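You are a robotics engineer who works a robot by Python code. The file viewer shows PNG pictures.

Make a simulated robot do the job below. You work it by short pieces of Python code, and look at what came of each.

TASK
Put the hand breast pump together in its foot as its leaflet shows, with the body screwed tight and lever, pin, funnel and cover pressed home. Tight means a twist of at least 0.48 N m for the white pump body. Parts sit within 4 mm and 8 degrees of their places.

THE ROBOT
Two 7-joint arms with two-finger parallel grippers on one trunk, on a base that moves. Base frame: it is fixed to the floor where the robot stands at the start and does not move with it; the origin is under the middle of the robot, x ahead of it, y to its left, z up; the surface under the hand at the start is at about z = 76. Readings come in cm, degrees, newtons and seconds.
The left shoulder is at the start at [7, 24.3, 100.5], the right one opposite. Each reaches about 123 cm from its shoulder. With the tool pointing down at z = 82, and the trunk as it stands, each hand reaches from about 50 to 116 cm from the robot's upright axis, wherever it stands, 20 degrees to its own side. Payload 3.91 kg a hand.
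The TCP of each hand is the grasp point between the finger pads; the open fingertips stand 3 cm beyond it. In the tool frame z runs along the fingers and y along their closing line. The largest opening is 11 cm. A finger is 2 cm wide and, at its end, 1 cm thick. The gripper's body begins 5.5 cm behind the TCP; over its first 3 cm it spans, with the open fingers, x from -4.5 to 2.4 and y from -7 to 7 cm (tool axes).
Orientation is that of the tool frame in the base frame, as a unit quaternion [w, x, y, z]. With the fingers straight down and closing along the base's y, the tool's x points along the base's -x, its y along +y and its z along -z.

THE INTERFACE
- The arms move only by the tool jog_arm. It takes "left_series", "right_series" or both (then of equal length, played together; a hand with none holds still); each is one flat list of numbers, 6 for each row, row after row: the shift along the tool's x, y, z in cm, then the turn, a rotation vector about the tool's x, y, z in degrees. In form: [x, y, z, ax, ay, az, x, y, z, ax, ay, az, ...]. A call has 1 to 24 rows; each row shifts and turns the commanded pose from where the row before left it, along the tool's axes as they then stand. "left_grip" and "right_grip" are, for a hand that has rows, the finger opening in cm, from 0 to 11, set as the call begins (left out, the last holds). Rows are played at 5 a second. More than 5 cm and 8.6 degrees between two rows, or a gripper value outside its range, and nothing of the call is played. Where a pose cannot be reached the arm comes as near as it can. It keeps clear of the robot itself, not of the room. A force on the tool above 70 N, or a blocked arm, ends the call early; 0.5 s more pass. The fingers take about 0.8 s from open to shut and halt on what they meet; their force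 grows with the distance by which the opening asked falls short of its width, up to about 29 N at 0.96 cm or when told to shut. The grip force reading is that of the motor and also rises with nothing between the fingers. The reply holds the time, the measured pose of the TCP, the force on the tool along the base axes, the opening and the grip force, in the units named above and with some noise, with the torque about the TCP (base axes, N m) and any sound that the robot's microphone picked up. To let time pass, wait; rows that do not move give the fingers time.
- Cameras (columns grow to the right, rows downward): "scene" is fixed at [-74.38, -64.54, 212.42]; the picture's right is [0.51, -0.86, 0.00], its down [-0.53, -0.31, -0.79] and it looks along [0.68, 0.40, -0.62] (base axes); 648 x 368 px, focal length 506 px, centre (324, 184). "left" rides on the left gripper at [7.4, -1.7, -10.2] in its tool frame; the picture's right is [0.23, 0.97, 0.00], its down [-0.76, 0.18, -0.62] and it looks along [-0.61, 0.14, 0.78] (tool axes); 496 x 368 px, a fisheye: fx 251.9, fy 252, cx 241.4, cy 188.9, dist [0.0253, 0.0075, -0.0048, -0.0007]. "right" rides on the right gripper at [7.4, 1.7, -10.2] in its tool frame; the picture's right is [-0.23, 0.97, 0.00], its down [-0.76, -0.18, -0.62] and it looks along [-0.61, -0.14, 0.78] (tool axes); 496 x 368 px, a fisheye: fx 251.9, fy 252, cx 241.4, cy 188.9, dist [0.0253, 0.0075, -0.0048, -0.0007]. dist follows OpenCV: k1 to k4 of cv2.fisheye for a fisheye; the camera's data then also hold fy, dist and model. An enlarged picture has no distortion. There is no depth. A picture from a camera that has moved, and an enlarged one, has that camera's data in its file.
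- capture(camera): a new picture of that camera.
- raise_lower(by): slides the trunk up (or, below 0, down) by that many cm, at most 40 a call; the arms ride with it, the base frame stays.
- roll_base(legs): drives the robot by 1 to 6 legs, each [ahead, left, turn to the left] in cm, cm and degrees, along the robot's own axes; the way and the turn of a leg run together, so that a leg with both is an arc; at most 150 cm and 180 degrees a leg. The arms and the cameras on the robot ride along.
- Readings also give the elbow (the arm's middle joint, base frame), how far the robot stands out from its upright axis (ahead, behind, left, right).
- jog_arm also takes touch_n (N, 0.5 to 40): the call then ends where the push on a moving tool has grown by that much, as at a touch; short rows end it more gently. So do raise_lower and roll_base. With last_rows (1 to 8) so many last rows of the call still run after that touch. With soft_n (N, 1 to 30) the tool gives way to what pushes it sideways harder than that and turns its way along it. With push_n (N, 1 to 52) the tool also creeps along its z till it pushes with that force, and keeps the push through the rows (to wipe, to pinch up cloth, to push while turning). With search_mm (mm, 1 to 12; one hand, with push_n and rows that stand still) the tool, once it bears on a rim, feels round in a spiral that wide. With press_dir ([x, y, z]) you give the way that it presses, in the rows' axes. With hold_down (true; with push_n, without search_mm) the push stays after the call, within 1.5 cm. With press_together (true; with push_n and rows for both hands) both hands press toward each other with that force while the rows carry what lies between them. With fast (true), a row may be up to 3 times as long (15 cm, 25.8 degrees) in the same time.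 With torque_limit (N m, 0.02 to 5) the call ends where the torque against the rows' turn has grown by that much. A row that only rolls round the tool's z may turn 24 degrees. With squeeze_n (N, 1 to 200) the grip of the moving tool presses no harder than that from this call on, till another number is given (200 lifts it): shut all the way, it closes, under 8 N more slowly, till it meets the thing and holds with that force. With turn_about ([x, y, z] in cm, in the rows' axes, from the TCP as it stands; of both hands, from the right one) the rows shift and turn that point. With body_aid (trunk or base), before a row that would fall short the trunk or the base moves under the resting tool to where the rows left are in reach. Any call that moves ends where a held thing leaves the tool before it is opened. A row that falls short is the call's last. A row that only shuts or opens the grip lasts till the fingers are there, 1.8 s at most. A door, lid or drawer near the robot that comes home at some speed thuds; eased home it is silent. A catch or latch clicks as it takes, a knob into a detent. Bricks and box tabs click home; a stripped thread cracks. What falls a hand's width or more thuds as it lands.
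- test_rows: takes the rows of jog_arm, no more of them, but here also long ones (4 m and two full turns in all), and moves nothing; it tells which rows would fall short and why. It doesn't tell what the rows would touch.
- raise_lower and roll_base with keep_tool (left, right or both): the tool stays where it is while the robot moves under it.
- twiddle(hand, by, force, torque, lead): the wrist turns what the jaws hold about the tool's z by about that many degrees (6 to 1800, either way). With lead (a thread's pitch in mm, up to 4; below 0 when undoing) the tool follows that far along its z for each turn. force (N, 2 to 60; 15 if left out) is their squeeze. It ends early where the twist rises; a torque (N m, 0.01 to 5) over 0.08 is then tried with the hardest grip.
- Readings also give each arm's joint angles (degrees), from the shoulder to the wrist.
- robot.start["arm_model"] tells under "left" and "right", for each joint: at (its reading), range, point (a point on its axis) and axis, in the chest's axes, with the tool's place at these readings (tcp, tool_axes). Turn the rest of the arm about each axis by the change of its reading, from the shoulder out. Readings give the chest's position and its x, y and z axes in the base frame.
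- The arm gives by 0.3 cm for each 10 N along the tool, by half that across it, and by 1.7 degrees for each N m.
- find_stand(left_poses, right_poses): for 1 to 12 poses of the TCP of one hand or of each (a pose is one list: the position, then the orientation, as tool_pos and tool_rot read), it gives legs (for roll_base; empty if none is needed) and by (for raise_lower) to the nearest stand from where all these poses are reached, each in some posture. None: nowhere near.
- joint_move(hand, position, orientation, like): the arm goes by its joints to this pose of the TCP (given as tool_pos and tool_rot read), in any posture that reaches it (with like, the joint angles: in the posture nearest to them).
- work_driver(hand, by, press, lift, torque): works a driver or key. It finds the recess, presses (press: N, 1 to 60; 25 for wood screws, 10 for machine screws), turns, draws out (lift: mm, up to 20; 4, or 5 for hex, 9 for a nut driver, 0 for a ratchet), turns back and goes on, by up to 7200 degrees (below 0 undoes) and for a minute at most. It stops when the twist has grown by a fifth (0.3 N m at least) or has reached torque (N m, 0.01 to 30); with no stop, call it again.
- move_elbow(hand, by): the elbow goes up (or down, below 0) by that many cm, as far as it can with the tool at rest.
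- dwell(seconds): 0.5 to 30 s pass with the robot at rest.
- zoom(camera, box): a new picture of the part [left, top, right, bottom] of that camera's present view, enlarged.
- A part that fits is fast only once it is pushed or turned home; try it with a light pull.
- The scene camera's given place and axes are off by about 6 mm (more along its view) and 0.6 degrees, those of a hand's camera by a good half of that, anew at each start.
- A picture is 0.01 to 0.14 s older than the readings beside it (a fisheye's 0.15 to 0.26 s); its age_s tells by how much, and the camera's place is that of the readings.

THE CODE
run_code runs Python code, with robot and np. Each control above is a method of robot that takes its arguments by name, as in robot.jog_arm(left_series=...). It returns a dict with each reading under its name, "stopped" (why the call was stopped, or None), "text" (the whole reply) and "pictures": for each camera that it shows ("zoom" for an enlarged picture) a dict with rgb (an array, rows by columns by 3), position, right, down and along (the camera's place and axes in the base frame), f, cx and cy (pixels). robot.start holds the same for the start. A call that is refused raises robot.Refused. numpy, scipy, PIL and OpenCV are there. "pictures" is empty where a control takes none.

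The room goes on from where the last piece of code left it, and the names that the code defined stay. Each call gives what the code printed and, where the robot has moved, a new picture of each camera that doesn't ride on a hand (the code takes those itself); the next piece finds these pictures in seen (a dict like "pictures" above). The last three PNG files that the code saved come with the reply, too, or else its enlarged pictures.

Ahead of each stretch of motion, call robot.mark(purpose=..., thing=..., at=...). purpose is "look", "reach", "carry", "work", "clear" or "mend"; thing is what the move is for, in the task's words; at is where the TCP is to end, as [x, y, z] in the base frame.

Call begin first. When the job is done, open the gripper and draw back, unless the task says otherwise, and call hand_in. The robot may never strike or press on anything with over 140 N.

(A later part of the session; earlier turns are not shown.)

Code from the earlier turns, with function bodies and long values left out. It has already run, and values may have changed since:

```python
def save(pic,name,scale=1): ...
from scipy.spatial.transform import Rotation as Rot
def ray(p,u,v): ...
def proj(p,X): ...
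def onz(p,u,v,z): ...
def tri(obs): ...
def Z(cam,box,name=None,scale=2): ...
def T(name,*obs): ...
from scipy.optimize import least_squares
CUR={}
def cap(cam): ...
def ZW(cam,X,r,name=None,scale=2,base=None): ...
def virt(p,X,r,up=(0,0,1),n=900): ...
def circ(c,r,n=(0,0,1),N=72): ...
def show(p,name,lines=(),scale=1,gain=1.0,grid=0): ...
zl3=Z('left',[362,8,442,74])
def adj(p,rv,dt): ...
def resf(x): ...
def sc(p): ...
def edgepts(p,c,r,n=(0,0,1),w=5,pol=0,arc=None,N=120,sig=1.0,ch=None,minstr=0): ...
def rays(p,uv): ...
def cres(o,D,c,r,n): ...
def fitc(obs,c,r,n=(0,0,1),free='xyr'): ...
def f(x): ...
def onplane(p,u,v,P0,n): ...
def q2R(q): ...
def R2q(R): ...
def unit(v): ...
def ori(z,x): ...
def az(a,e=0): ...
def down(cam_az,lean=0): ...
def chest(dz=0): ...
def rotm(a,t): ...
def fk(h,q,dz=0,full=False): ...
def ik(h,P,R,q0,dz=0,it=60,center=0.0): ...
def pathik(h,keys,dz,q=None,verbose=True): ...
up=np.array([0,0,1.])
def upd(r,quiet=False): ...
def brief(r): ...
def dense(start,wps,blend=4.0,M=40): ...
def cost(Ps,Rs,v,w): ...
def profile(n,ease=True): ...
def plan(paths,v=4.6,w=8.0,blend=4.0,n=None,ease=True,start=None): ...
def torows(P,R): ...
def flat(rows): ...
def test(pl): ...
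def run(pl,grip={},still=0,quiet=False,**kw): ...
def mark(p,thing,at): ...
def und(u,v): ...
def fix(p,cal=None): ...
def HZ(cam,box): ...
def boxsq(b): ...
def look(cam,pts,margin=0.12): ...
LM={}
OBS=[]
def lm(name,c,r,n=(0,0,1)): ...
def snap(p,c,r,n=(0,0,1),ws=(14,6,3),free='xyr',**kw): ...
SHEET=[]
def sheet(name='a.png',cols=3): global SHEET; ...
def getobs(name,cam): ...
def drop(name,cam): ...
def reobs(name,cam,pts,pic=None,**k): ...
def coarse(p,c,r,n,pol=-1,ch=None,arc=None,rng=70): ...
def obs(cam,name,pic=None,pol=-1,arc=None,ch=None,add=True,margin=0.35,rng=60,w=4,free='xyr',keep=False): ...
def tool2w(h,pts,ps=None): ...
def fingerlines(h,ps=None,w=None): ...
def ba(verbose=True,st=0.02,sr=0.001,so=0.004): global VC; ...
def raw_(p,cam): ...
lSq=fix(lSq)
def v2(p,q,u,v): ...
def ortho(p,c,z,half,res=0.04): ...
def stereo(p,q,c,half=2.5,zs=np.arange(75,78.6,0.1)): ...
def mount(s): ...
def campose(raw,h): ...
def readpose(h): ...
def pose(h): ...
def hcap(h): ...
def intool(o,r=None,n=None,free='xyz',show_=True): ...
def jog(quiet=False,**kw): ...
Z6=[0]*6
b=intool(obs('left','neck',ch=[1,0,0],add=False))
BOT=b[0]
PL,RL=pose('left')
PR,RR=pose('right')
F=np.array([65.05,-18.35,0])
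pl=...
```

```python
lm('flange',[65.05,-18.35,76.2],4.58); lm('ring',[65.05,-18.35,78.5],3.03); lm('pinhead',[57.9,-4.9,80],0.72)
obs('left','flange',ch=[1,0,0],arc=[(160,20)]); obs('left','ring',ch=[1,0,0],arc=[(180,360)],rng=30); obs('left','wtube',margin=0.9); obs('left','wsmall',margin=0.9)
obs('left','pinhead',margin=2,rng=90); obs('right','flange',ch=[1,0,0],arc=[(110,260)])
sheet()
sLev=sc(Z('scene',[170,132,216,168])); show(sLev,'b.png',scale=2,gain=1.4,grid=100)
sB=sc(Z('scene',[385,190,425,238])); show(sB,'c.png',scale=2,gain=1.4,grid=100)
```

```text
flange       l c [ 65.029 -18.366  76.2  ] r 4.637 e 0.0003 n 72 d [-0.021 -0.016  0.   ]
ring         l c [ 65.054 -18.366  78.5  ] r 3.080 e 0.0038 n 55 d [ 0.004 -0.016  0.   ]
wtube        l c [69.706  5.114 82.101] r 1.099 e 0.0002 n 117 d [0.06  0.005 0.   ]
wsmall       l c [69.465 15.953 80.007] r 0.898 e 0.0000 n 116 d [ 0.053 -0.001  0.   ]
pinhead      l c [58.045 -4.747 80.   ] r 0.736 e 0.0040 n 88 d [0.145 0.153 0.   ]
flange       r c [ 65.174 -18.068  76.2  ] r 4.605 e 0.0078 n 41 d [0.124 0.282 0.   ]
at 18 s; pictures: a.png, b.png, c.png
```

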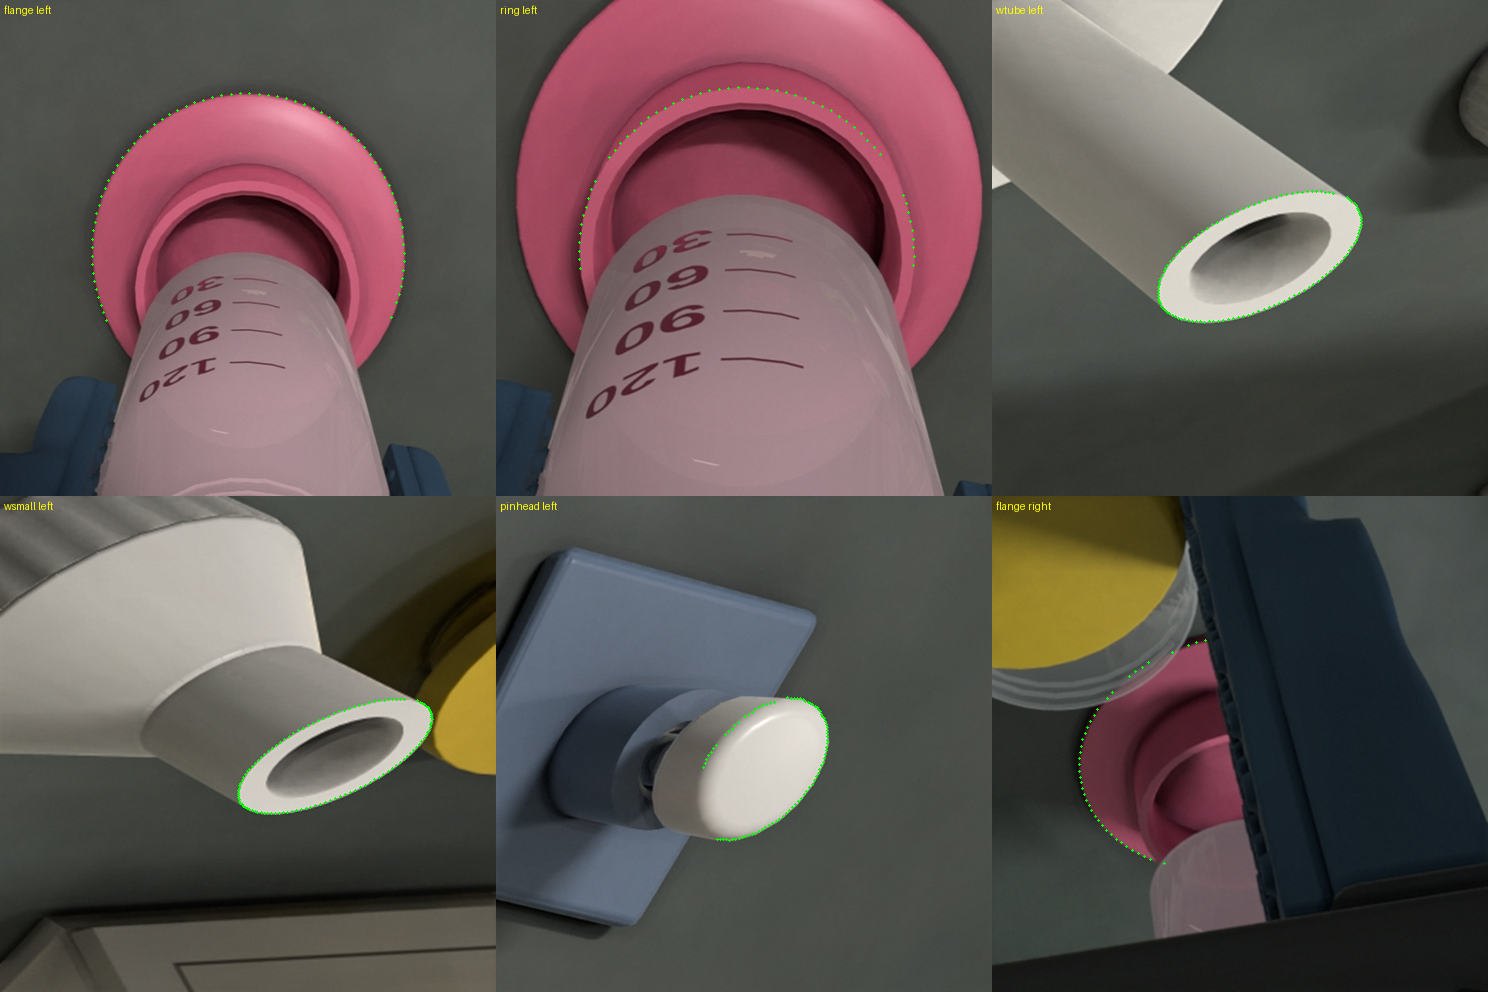

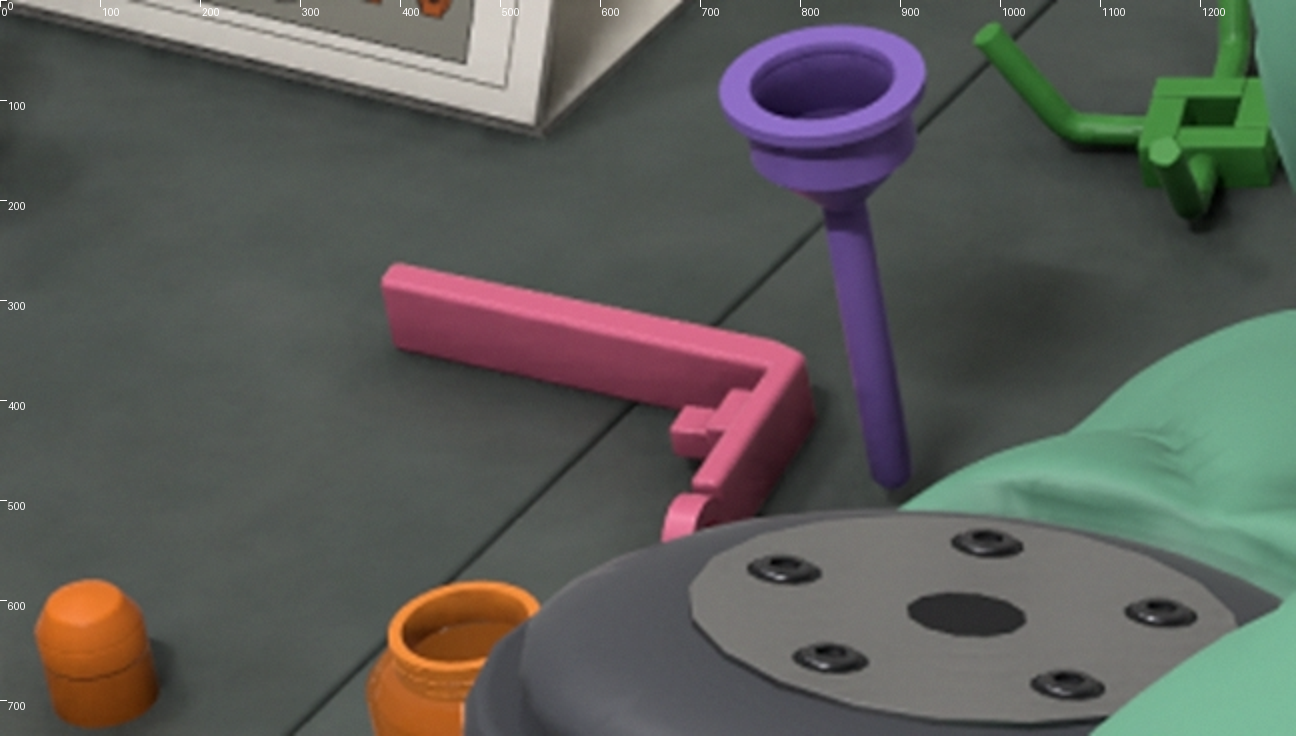

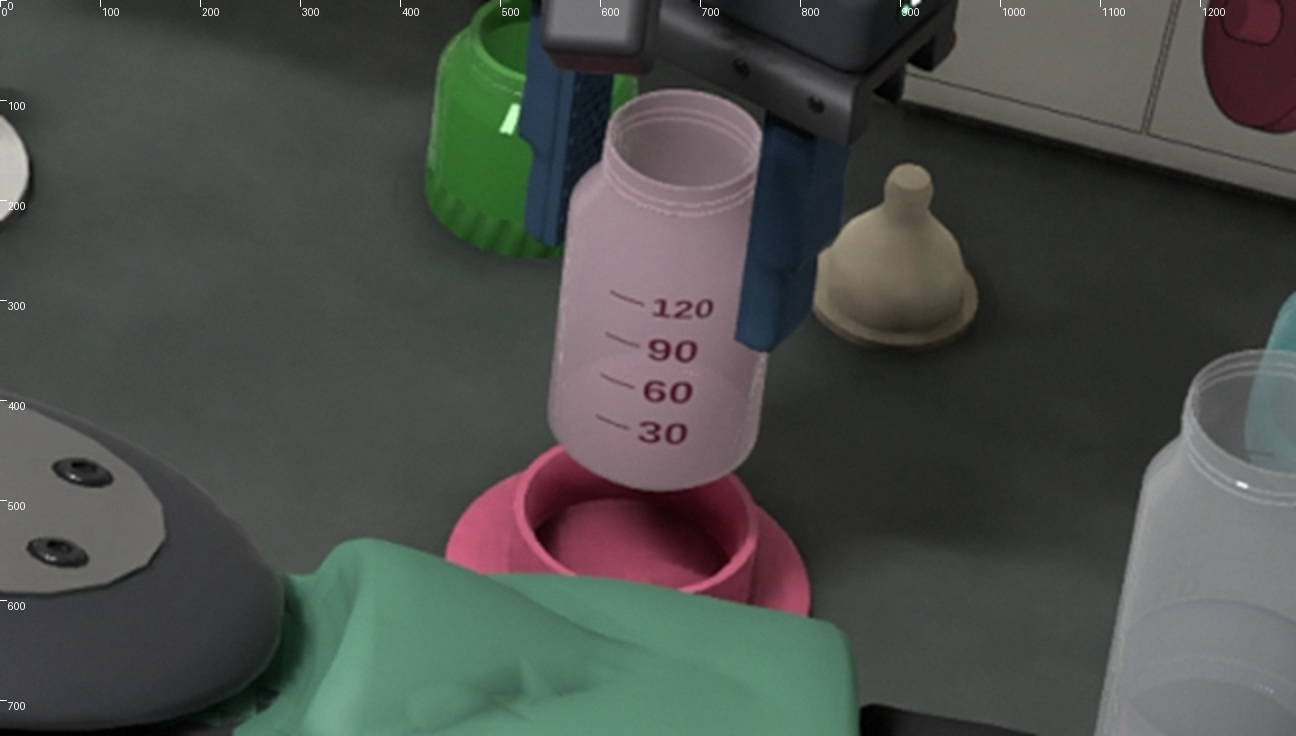

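```python
drop('flange','right'); ph=drop('pinhead','left')
ba(verbose=['flange','ring','wtube','valve'])
a=intool(getobs('flange','left')); b=intool(getobs('ring','left'))
P,R=pose('left'); print(P,R[:,2])
lm('neckH',tool2w('left',BOT)[0],1.887); nk=intool(obs('left','neckH',ch=[1,0,0],add=False,rng=20))
# bottle bottom silhouette
p=look('left',circ(tool2w('left',[0,0,7])[0],3.0),0.1)
show(p,'b.png',[circ(tool2w('left',[-0.05,0,z])[0],r,R[:,2]) for z,r in ((7.0,2.55),(0.6,2.55))],scale=2,gain=1.5)
sheet()
```

```text
left cal [ 0.172 -0.394  0.351] [ 0.112 -0.094 -0.229] sd [0.032 0.051 0.132] [0.091 0.088 0.086]
right cal [-0.248 -0.004 -0.391] [ 0.267 -0.168  0.148] sd [0.033 0.053 0.142] [0.105 0.089 0.088]
  flange     [ 64.912 -18.311  76.506   4.563] sd [0.085 0.071 0.168 0.017] views 2
  ring       [ 64.921 -18.313  78.814   3.024] sd [0.085 0.07  0.163 0.011] views 2
  valve      [78.553 12.533 77.774  1.864] sd [0.072 0.063 0.145 0.004] views 4
  wtube      [69.645  5.088 82.129  1.096] sd [0.068 0.059 0.14  0.003] views 3
  poor: [] finger [0.963 0.121 2.97 ]
  view corr rms 0.07237099269547163 0.034541753128995004
flange in tool [ 0.379 -0.123 12.696] n [-0.001 -0.005 -1.   ] r 4.563 e 0.0007 | world [ 64.913 -18.363  76.556] [0. 0. 1.]
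ring in tool [ 0.366 -0.134 10.391] n [-0.001 -0.005 -1.   ] r 3.024 e 0.0031 | world [ 64.922 -18.364  78.861] [0. 0. 1.]
[ 65.301 -18.239  89.252] [ 0.001 -0.005 -1.   ]
neckH        l c [ 65.343 -18.26   90.694] r 1.884 e 0.0061 n 116 d [-0.009 -0.005  0.   ]
neckH in tool [-0.061 -0.017 -1.428] n [-0.001 -0.005 -1.   ] r 1.887 e 0.0061 | world [ 65.357 -18.259  90.68 ] [0. 0. 1.]
at 18 s; pictures: b.png, a.png
```

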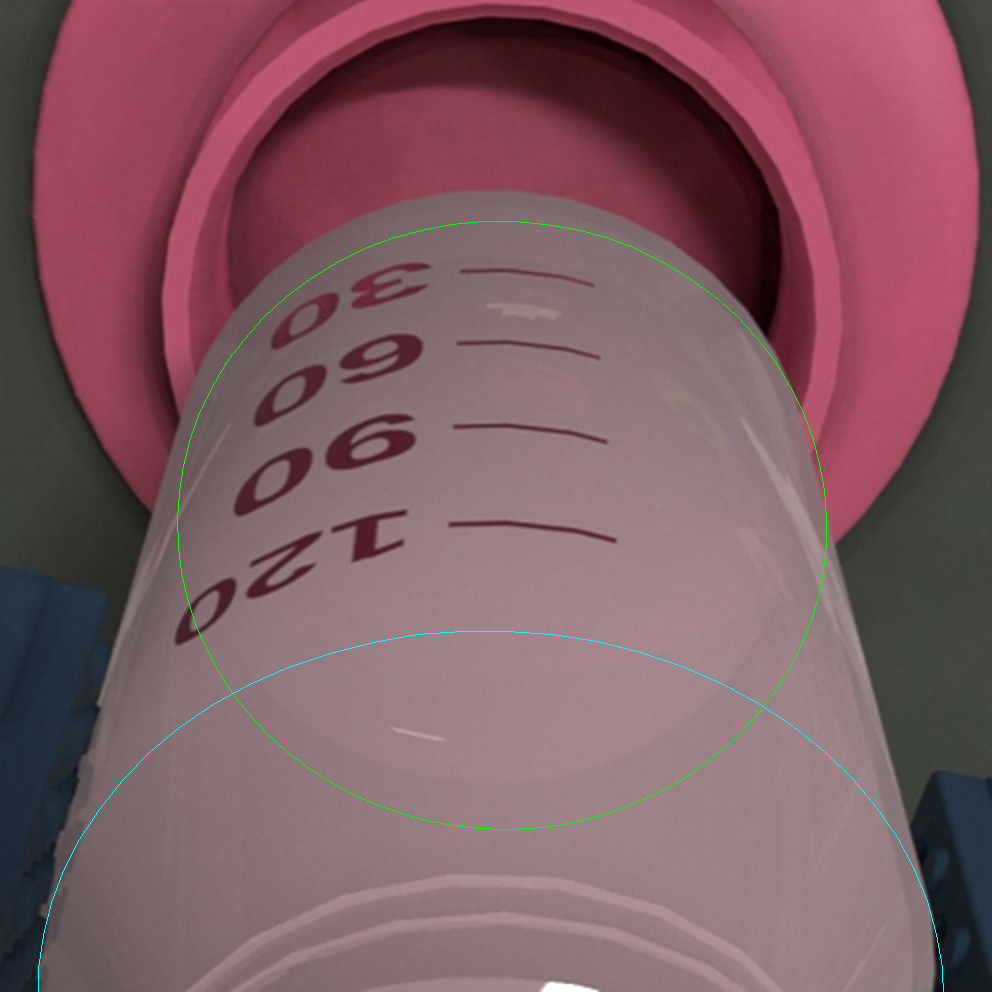

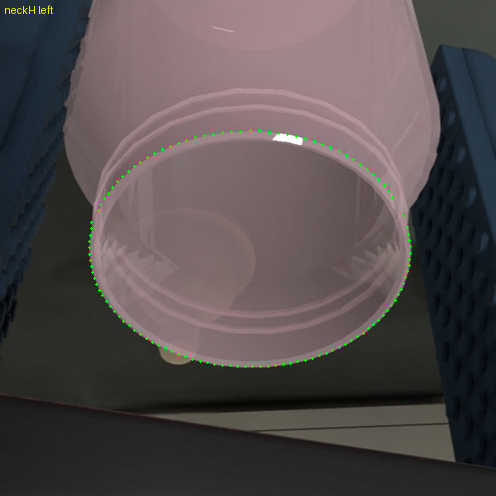

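```python
P0,R0_=pose('left')
mark('carry','pink bottle',[64.92,-18.35,84.5])
r=jog(left_series=[[0.28,-0.09,0.6,0,0,0],[0.14,-0.04,1.0,0,0,0],[0,0,1.0,0,0,0],[0,0,1.0,0,0,0],[0,0,0.5,0,0,0],[0,0,0.3,0,0,0],[0,0,0.25,0,0,0],[0,0,0.2,0,0,0],[0,0,0.2,0,0,0],[0,0,0.2,0,0,0]],touch_n=4)
P,R=pose('left'); print(P,P-P0)
b=intool(obs('left','ring',ch=[1,0,0],arc=[(190,350)],rng=30,add=False)); a=intool(obs('left','flange',ch=[1,0,0],arc=[(180,360)],add=False))
lm('neckH',tool2w('left',BOT)[0],1.887); nk=intool(obs('left','neckH',ch=[1,0,0],add=False,rng=20))
sheet()
sB=sc(Z('scene',[385,190,425,238])); show(sB,'c.png',scale=1.5,gain=1.4,grid=100)
```

```text
t 21.2 stopped: stopped in row 9 (left hand): the force on the tool changed by as much as was asked; the commanded pose now lies on the row's line, as far along as the tool got
  left [64.81, -18.22, 84.86] z [ 0.002 -0.004 -1.   ] x [-0.986  0.167 -0.002] open 5.04 gf 27.4 F [0.5, 0.0, -0.8] T [0.02, -0.02, 0.02] q [70.2, 11.9, -85.4, 100.0, 70.4, -93.1, 77.0] elb [57.59, 31.85, 102.51]
  right [64.78, -38.11, 96.81] z [-0.005  0.003 -1.   ] x [-0.14  -0.99  -0.002] open 3.59 gf 8.3 F [0.0, 0.0, 0.0] T [0.01, -0.02, 0.01] q [71.0, 68.9, -72.4, 120.0, 83.9, -93.2, -32.1] elb [29.02, -73.5, 114.32]
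  text: left joints allow a turn about the tool's z of: [250.0, -110.0] | stopped in row 9 (left hand): the force on the tool changed by as much as was asked; the commanded pose now lies on the row's line, as far along as the tool got
[ 64.994 -18.414  84.738] [-0.307 -0.174 -4.514]
ring         l c [ 64.938 -18.479  78.814] r 3.006 e 0.0038 n 49 d [ 0.017 -0.166  0.   ]
ring in tool [-0.003 -0.048  6.027] n [-0.    -0.003 -1.   ] r 3.024 e 0.0035 | world [ 64.987 -18.478  78.71 ] [0. 0. 1.]
flange       l c [ 64.932 -18.475  76.506] r 4.532 e 0.0014 n 60 d [ 0.019 -0.164  0.   ]
flange in tool [ 0.002 -0.039  8.357] n [-0.    -0.003 -1.   ] r 4.563 e 0.0023 | world [ 64.984 -18.474  76.381] [0. 0. 1.]
neckH        l c [ 65.037 -18.438  86.18 ] r 1.883 e 0.0049 n 116 d [-0.009 -0.005  0.   ]
neckH in tool [-0.064 -0.017 -1.425] n [-0.    -0.003 -1.   ] r 1.887 e 0.0049 | world [ 65.054 -18.438  86.162] [0. 0. 1.]
at 21 s; pictures: scene, a.png, c.png
```

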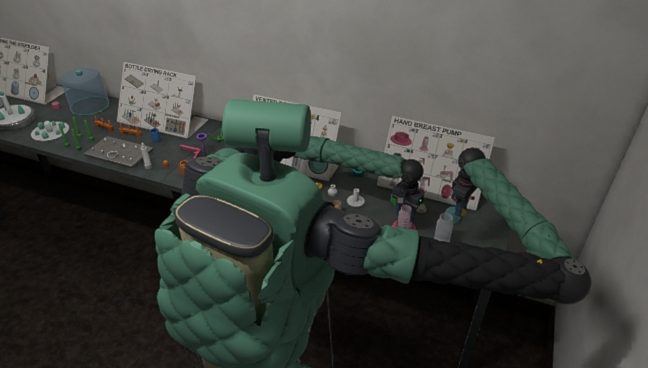

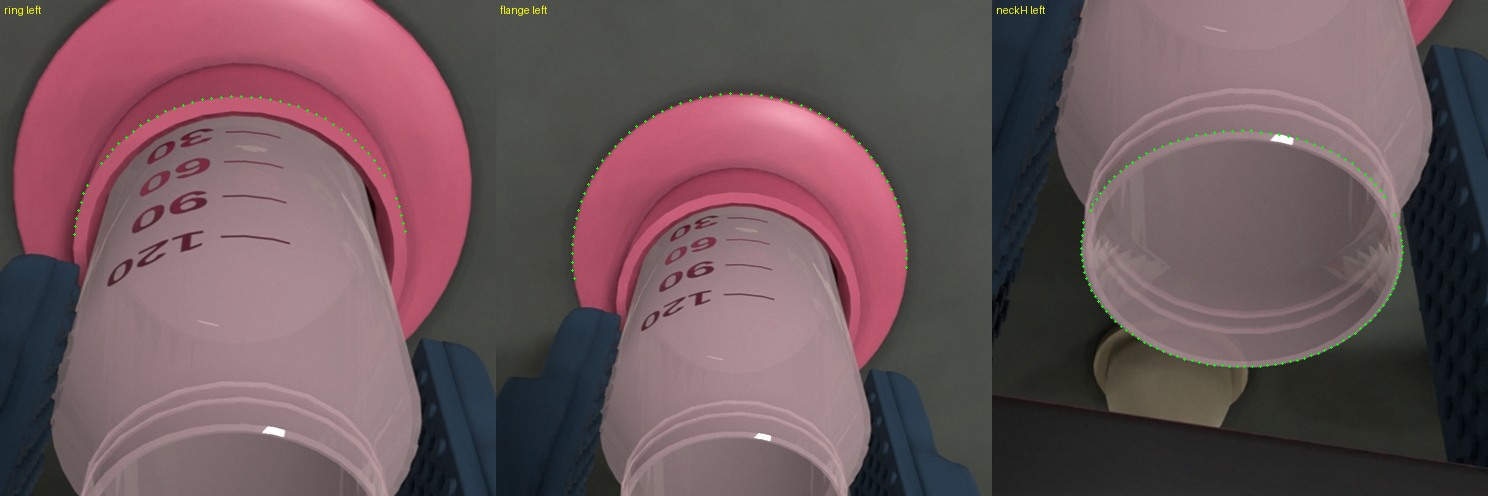

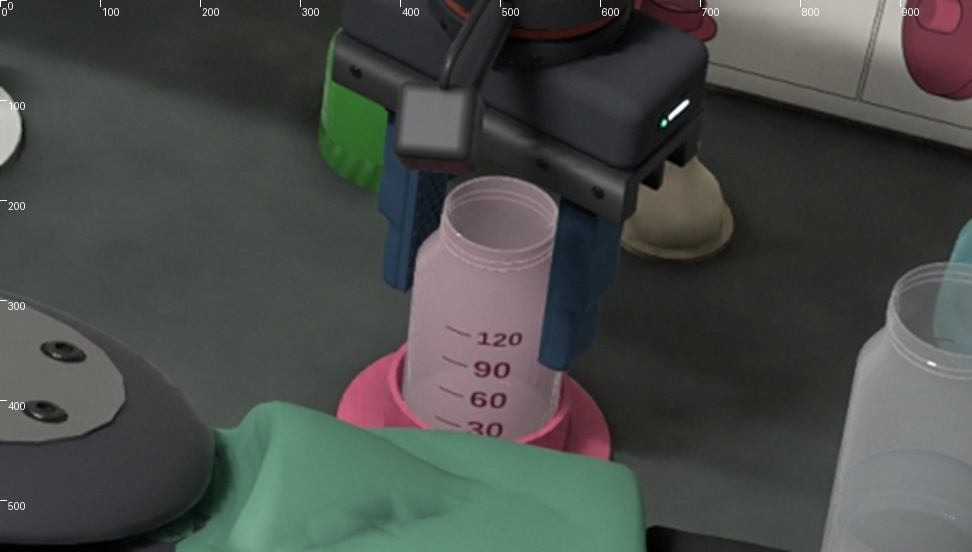

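```python
mark('clear','pink bottle',pose('left')[0])
r=jog(left_series=[Z6,Z6],left_grip=7.2,quiet=True)
lm('neckF',[65.0,-18.38,86.05],1.887); nk=intool(obs('left','neckF',ch=[1,0,0],rng=20)); b=intool(obs('left','ring',ch=[1,0,0],arc=[(190,350)],rng=30)); a=intool(obs('left','flange',ch=[1,0,0],arc=[(180,360)]))
SHEET.clear()
PL,RL=pose('left'); PR,RR=pose('right')
pl=plan({'left':[(PL+[0,0,13],RL,6),([57,50,97],down(250),8),([56.55,61.1,93],down(260.4))],'right':[([65,-26,96],down(185),5),([64.98,-18.35,92],down(140))]})
test(pl)
d=np.linalg.norm(pl['left'][0]-pl['right'][0],axis=1); print(d)
```

```text
neckF        l c [ 65.128 -18.545  86.05 ] r 1.912 e 0.0027 n 111 d [ 0.128 -0.165  0.   ]
neckF in tool [-0.11  -0.176 -1.406] n [ 0.001 -0.002 -1.   ] r 1.887 e 0.0023 | world [ 65.026 -18.545  86.159] [0. 0. 1.]
ring         l c [ 64.927 -18.479  78.814] r 3.006 e 0.0039 n 48 d [ 0.006 -0.166  0.   ]
ring in tool [-0.056 -0.104  6.047] n [ 0.001 -0.002 -1.   ] r 3.024 e 0.0033 | world [ 64.977 -18.479  78.705] [0. 0. 1.]
flange       l c [ 64.926 -18.472  76.506] r 4.539 e 0.0003 n 61 d [ 0.014 -0.161  0.   ]
flange in tool [-0.046 -0.093  8.344] n [ 0.001 -0.002 -1.   ] r 4.563 e 0.0003 | world [ 64.967 -18.471  76.408] [0. 0. 1.]
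rows 22 test: every row is in reach
[23.212 21.561 19.051 18.498 21.384 24.848 28.317 31.791 35.267 38.745
 42.219 45.69  49.156 52.617 56.073 59.522 62.964 66.397 69.801 73.132
 76.314 78.652 79.902]
at 22 s; pictures: scene, 161_zoom.png, 163_zoom.png, 164_zoom.png
```

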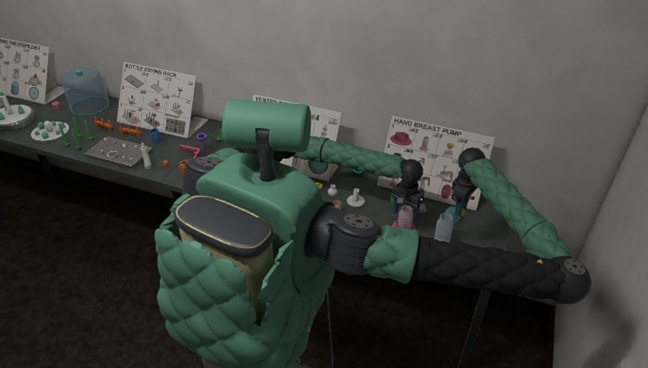

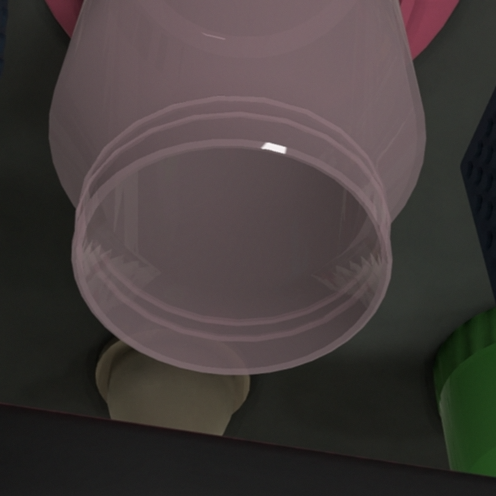

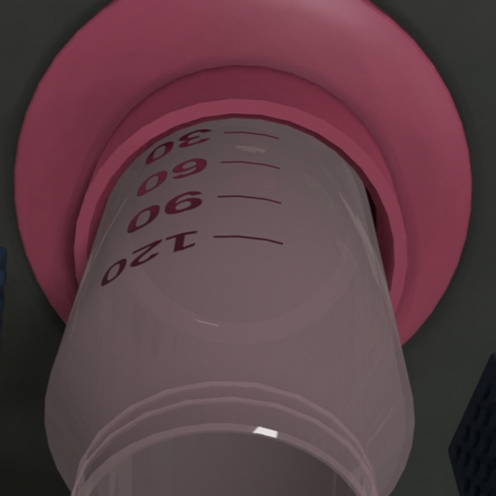

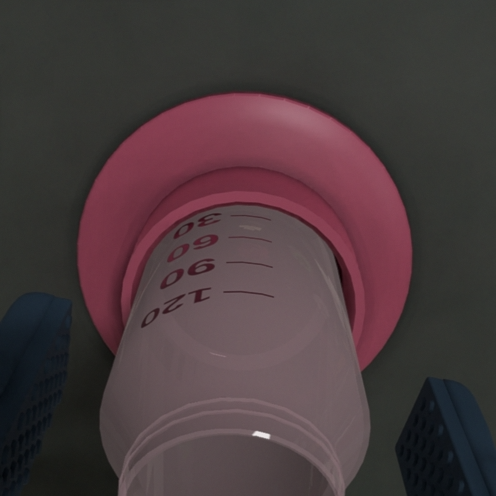

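```python
mark('carry','yellow valve (right hand); left hand reaches for the white pump body',[64.98,-18.35,92])
r=run(pl)
pose('left'); pose('right')
P,R=pose('right')
lm('valveH',tool2w('right',[0,0,2.62])[0],1.864); v=intool(obs('right','valveH',ch=[1,1,-1],arc=[(-150,-30),(30,150)],add=False,rng=20))
nk=intool(obs('right','neckF',ch=[1,0,0],arc=[(200,340)],rng=14,add=False)); b=intool(obs('right','ring',ch=[1,0,0],arc=[(190,350)],rng=30)); a=intool(obs('right','flange',ch=[1,0,0],arc=[(170,10)]))
c=intool(obs('left','cup')); obs('left','purple',ch=[0,0,1],arc=[(180,360)],add=False)
sheet(); save(CUR['left'],'b.png',2); save(CUR['right'],'c.png',2)
```

```text
t 27.7 stopped: None
  left [56.53, 61.24, 93.05] z [ 0.001 -0.002 -1.   ] x [-0.168 -0.986  0.001] open 7.26 gf 0.0 F [0.0, -0.3, 0.3] T [-0.01, -0.01, -0.01] q [61.9, 91.3, -71.6, 115.9, 86.1, -80.5, 105.2] elb [9.46, 78.61, 120.45]
  right [64.91, -18.3, 91.85] z [-0.003 -0.003 -1.   ] x [-0.765  0.645  0.001] open 3.59 gf 8.5 F [-1.0, -0.6, -0.1] T [-0.04, -0.02, 0.0] q [65.6, 49.5, -72.0, 120.4, 75.9, -97.0, 107.7] elb [41.83, -63.14, 106.23]
  text: left joints allow a turn about the tool's z of: [270.0, -60.0] | right joints allow a turn about the tool's z of: [70.0, -280.0]
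valveH       r c [ 64.854 -18.424  89.196] r 1.915 e 0.0066 n 68 d [-0.052  0.032  0.   ]
valveH in tool [0.269 0.03  2.263] n [ 0.001 -0.006 -1.   ] r 1.864 e 0.0054 | world [ 64.721 -18.258  89.553] [0. 0. 1.]
neckF        r c [ 64.87  -18.276  86.05 ] r 1.845 e 0.0031 n 46 d [-0.13   0.104  0.   ]
neckF in tool [-0.024  0.102  6.114] n [ 0.001 -0.006 -1.   ] r 1.887 e 0.0034 | world [ 64.975 -18.407  85.701] [0. 0. 1.]
ring         r c [ 65.019 -18.451  78.814] r 3.029 e 0.0039 n 48 d [ 0.098 -0.137  0.   ]
ring in tool [-0.078  0.139 12.973] n [ 0.001 -0.006 -1.   ] r 3.024 e 0.0035 | world [ 65.012 -18.441  78.843] [0. 0. 1.]
flange       r c [ 65.004 -18.443  76.506] r 4.566 e 0.0001 n 67 d [ 0.092 -0.132  0.   ]
flange in tool [-0.07   0.147 15.294] n [ 0.001 -0.006 -1.   ] r 4.563 e 0.0001 | world [ 65.001 -18.44   76.522] [0. 0. 1.]
cup          l c [56.549 61.227 84.753] r 2.187 e 0.0030 n 118 d [0.018 0.048 0.   ]
cup in tool [-0.077  0.169  8.206] n [ 0.002 -0.002 -1.   ] r 2.187 e 0.0029 | world [56.549 61.226 84.754] [0. 0. 1.]
purple       l c [62.903 78.604 87.784] r 2.230 e 0.0114 n 44 d [ 0.787 -0.912  0.   ]
at 28 s; pictures: scene, a.png, b.png, c.png
```

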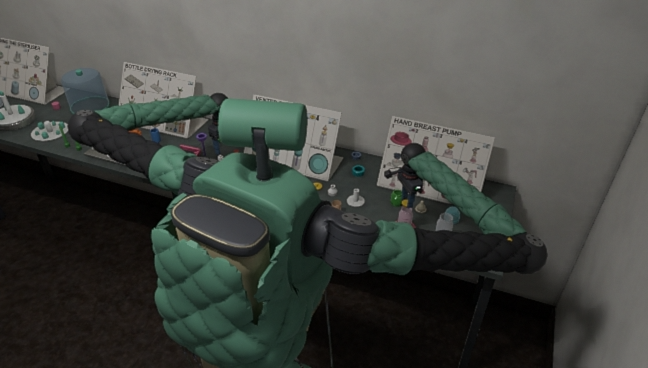

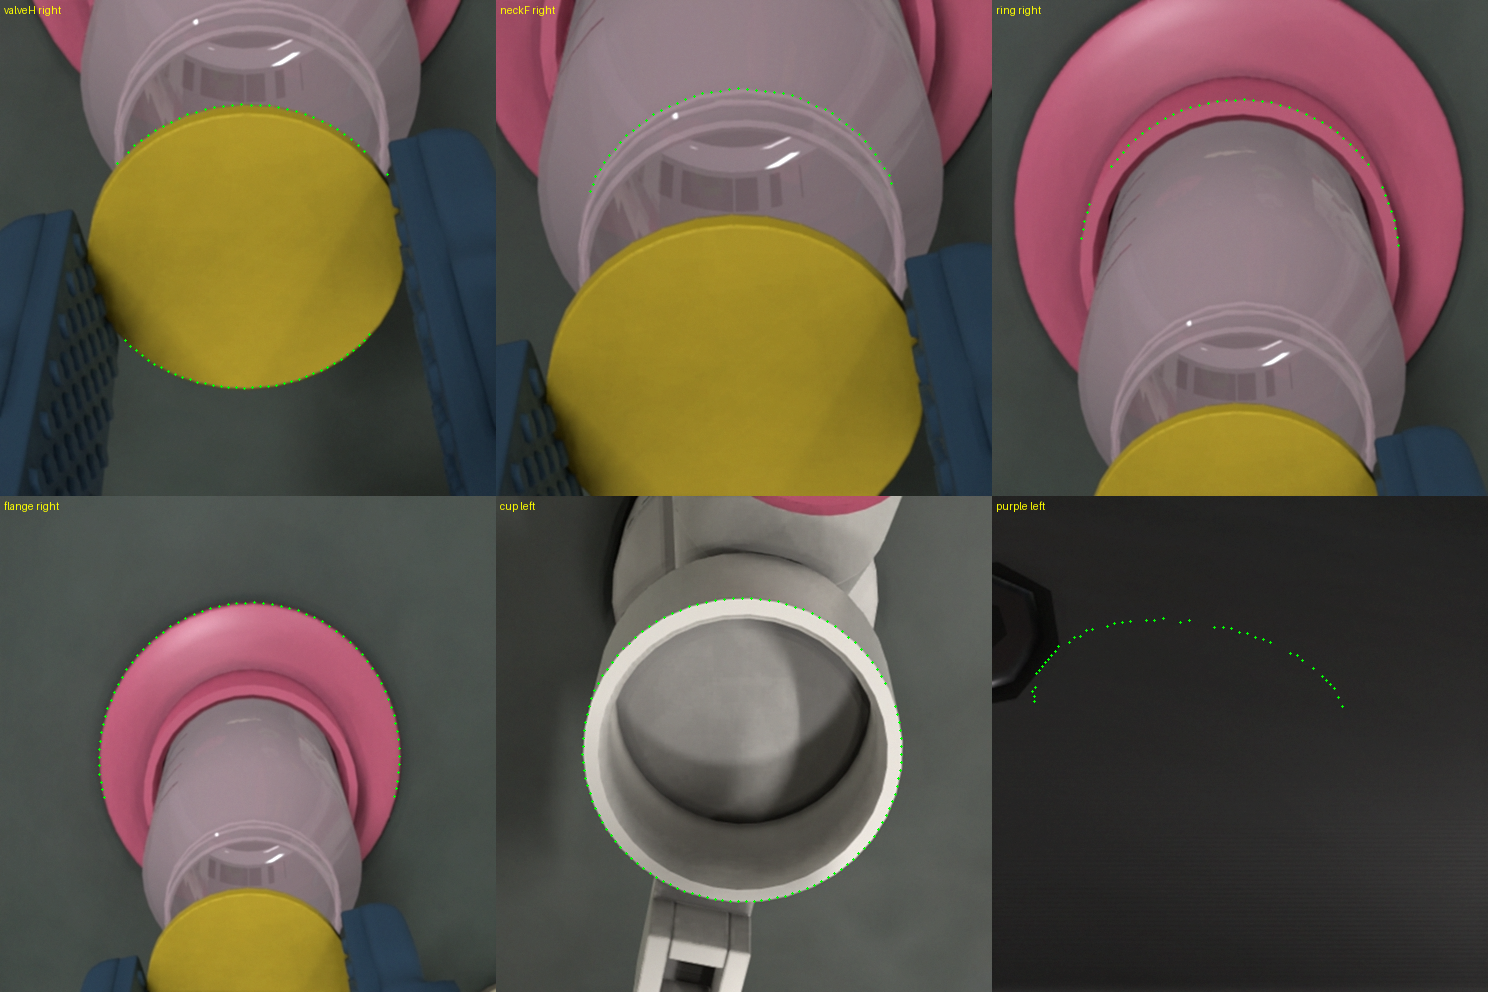

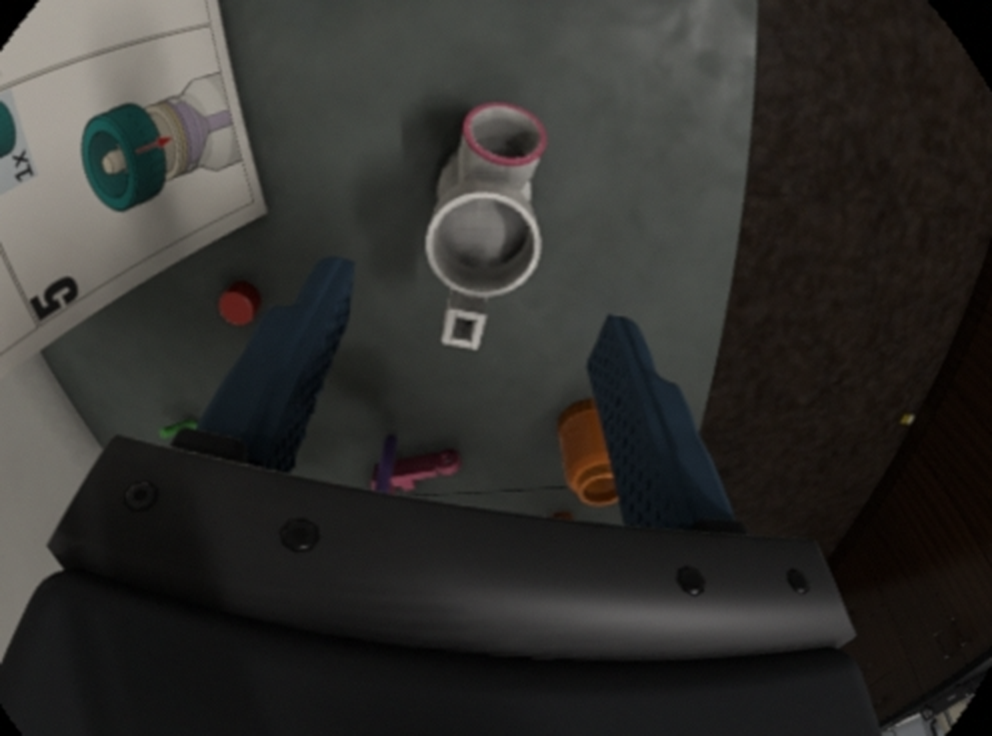

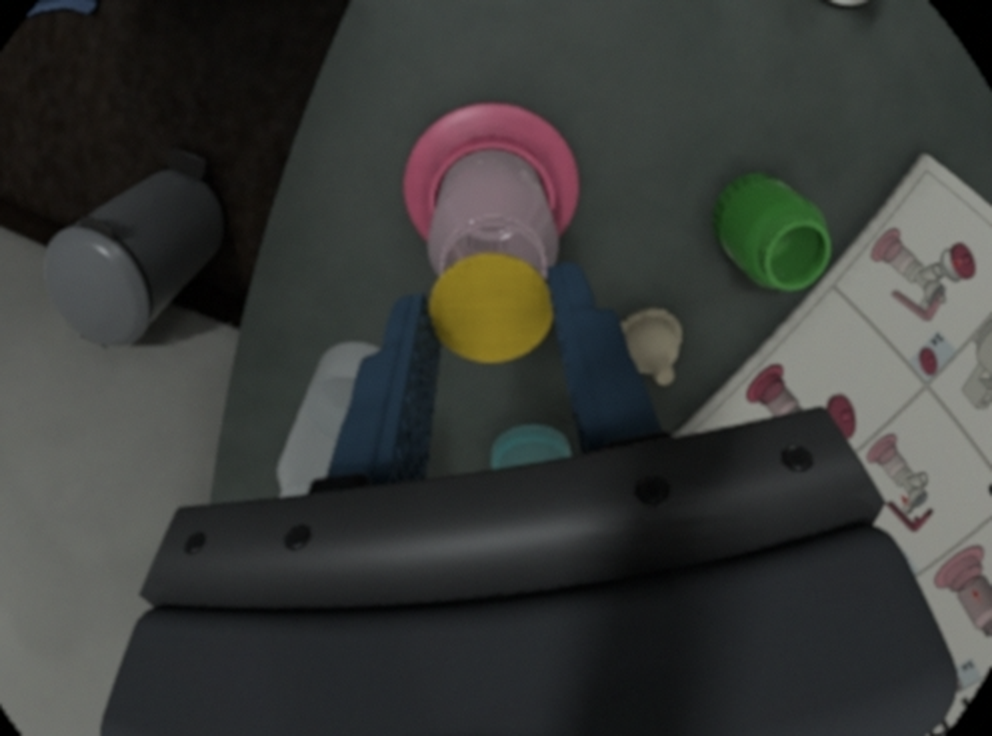

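```python
cupc=np.array([56.549,61.226,84.754]); hd=az(80.4)
pn=-hd*np.cos(np.radians(42))+up*np.sin(np.radians(42)); pc=cupc-hd*3.88+[0,0,-2.95]
pP=look('left',circ(pc,2.2,pn),0.1); show(pP,'a.png',[circ(pc,1.67,pn),circ(pc,1.41,pn)],scale=2,gain=1.5,grid=100)
pS=look('left',circ(cupc+hd*3.82,1.6),0.1); show(pS,'b.png',[],scale=2,gain=1.5,grid=100)
zl3f=raw_(zl3,'left'); show(zl3f,'c.png',[],scale=2,gain=1.5,grid=100)
```

```text
at 28 s; pictures: a.png, b.png, c.png
```

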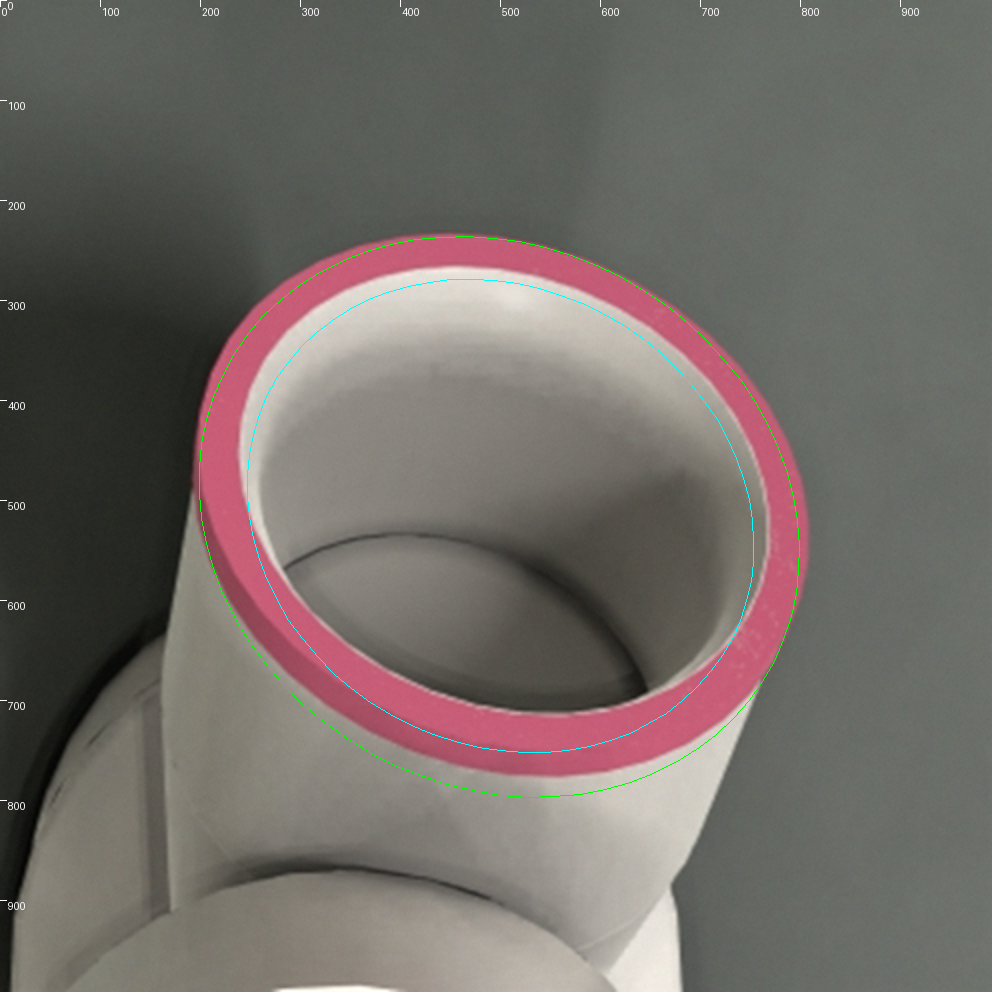

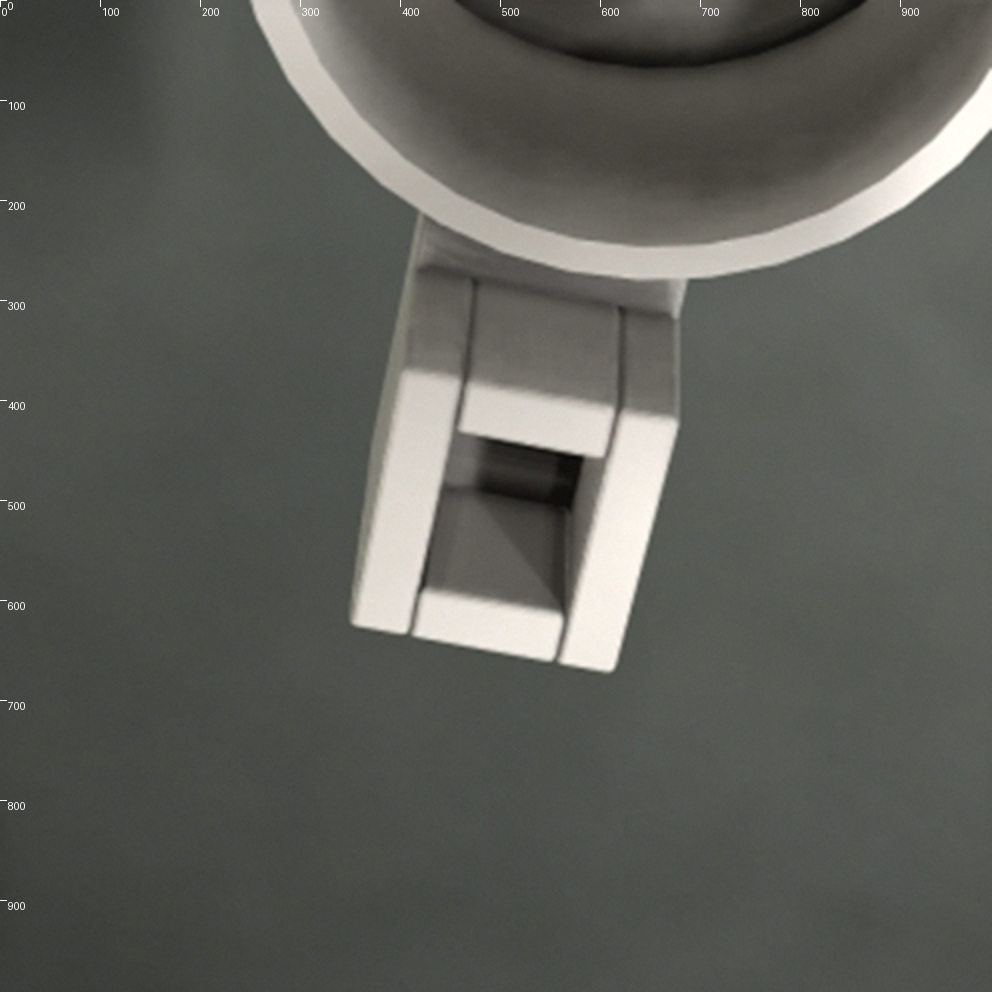

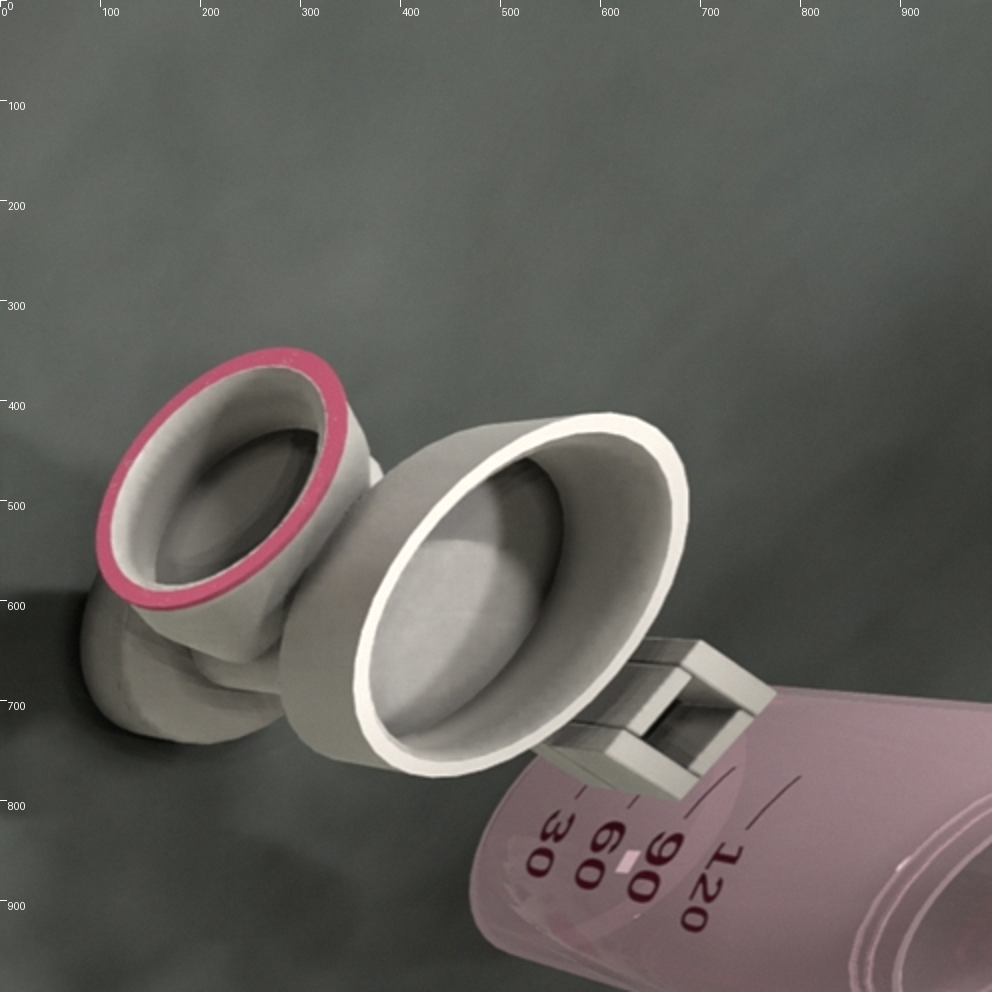

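```python
def ring_from(p,pts,c,r,n,**k):
    c,r,n,e=fitc([(p,np.array(pts,float)/2)],c,r,n,free='xyznn'); uv,c,r,n,e=snap(p,c,r,n,ws=(4,3,2),free='xyzn',**k); return uv,c,n,e
RED=[1,-1,0]
u1,c1,n1,e1=ring_from(pP,[(239,450),(460,266),(769,530),(550,716),(300,590),(660,345),(700,665),(300,320)],pc,1.46,pn,pol=1,ch=RED); print(c1,n1,e1)
u2,c2,n2,e2=ring_from(zl3f,[(111,530),(290,366),(326,420),(160,589),(250,550),(180,425),(305,485)],pc,1.46,pn,pol=1,ch=RED); print(c2,n2,e2)
cu2=snap(zl3f,*fitc([(zl3f,np.array([(354,680),(440,777),(689,500),(610,413),(450,490)])/2)],cupc,2.187)[:2],ws=(4,3,2),pol=-1)[0]
ocs=[o for o in OBS if o['name']=='cup']; print([o['t'] for o in ocs])
lSq=fix(lSq); 
# corners order: (near,+s),(near,-s),(far,-s),(far,+s) with s = up x hd
views=[dict(cup=(fix(ocs[2]['pic']),ocs[2]['uv']),port=(pP,u1),sq=(pS,np.array([(679,418),(403,368),(350,624),(614,673)])/2)),
       dict(cup=(zl3f,cu2),port=(zl3f,u2),sq=(zl3f,np.array([(701,640),(604,751),(682,800),(777,692)])/2)),
       dict(cup=(fix(ocs[1]['pic']),ocs[1]['uv']),port=None,sq=(lSq,np.array([(675,319),(354,303),(349,741),(651,754)])/2))]
for v in views:
    for k in v:
        if v[k] is not None: v[k]=(v[k][0]['position'],rays(v[k][0],v[k][1]))
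def bf(x):
    yaw,prad,pdz,pr,el,srad,sdz,sl,sw=x[:9]; out=[]
    for i,v in enumerate(views):
        c=x[9+6*i:12+6*i]; Rb=Rot.from_rotvec(x[12+6*i:15+6*i]).as_matrix(); h=Rb@az(yaw); u=Rb@up; s=np.cross(u,h)
        out.append(cres(*v['cup'],c,2.187,u)/0.02); out.append(x[12+6*i:15+6*i]/0.003)
        if v['port']: out.append(cres(*v['port'],c-h*prad+u*pdz,pr,-h*np.cos(np.radians(el))+u*np.sin(np.radians(el)))/0.02)
        o,D=v['sq']
        for d,(a,b) in zip(D,[(-1,1),(-1,-1),(1,-1),(1,1)]): out.append(np.cross(c+h*(srad+a*sl)+s*b*sw+u*sdz-o,d)/0.012)
    return np.concatenate(out)
s=least_squares(bf,np.r_[80.4,3.9,-2.95,1.46,40,3.8,0.1,0.87,0.77,np.tile(np.r_[cupc,0,0,0],3)],x_scale='jac')
sd=np.sqrt(np.diag(np.linalg.inv(s.jac.T@s.jac)))
for n_,a,b in zip('yaw prad pdz pr el srad sdz sl sw'.split(),s.x,sd): print(n_,round(a,3),round(b,3))
print(s.x[9:].reshape(3,6),np.sqrt(np.mean(s.fun**2)))
BM=dict(zip('yaw prad pdz pr el srad sdz sl sw'.split(),s.x))
print([onz(lSq,u/2,v/2,s.x[9+12+2]+BM['sdz']) for u,v in [(430,397),(597,403),(584,668),(421,661)]])
```

```text
[55.901 57.238 81.955] [-0.128 -0.809  0.573] 0.0005057436603423442
[55.791 57.31  81.884] [-0.129 -0.808  0.575] 0.00012268341687247724
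[3.5, 6.9, 27.7]
yaw 81.106 0.11
prad 4.064 0.01
pdz -2.677 0.026
pr 1.45 0.003
el 35.041 0.228
srad 3.876 0.008
sdz -0.002 0.014
sl 0.886 0.004
sw 0.784 0.004
[[56.549 61.229 84.747 -0.     0.002 -0.002]
 [56.452 61.216 84.771  0.001 -0.    -0.   ]
 [56.601 61.046 84.863  0.001 -0.     0.002]] 0.1997507817049968
[array([57.507, 64.282, 84.862]), array([56.686, 64.404, 84.862]), array([56.859, 65.467, 84.862]), array([57.693, 65.337, 84.862])]
at 28 s; pictures: none, as the robot has not moved
```

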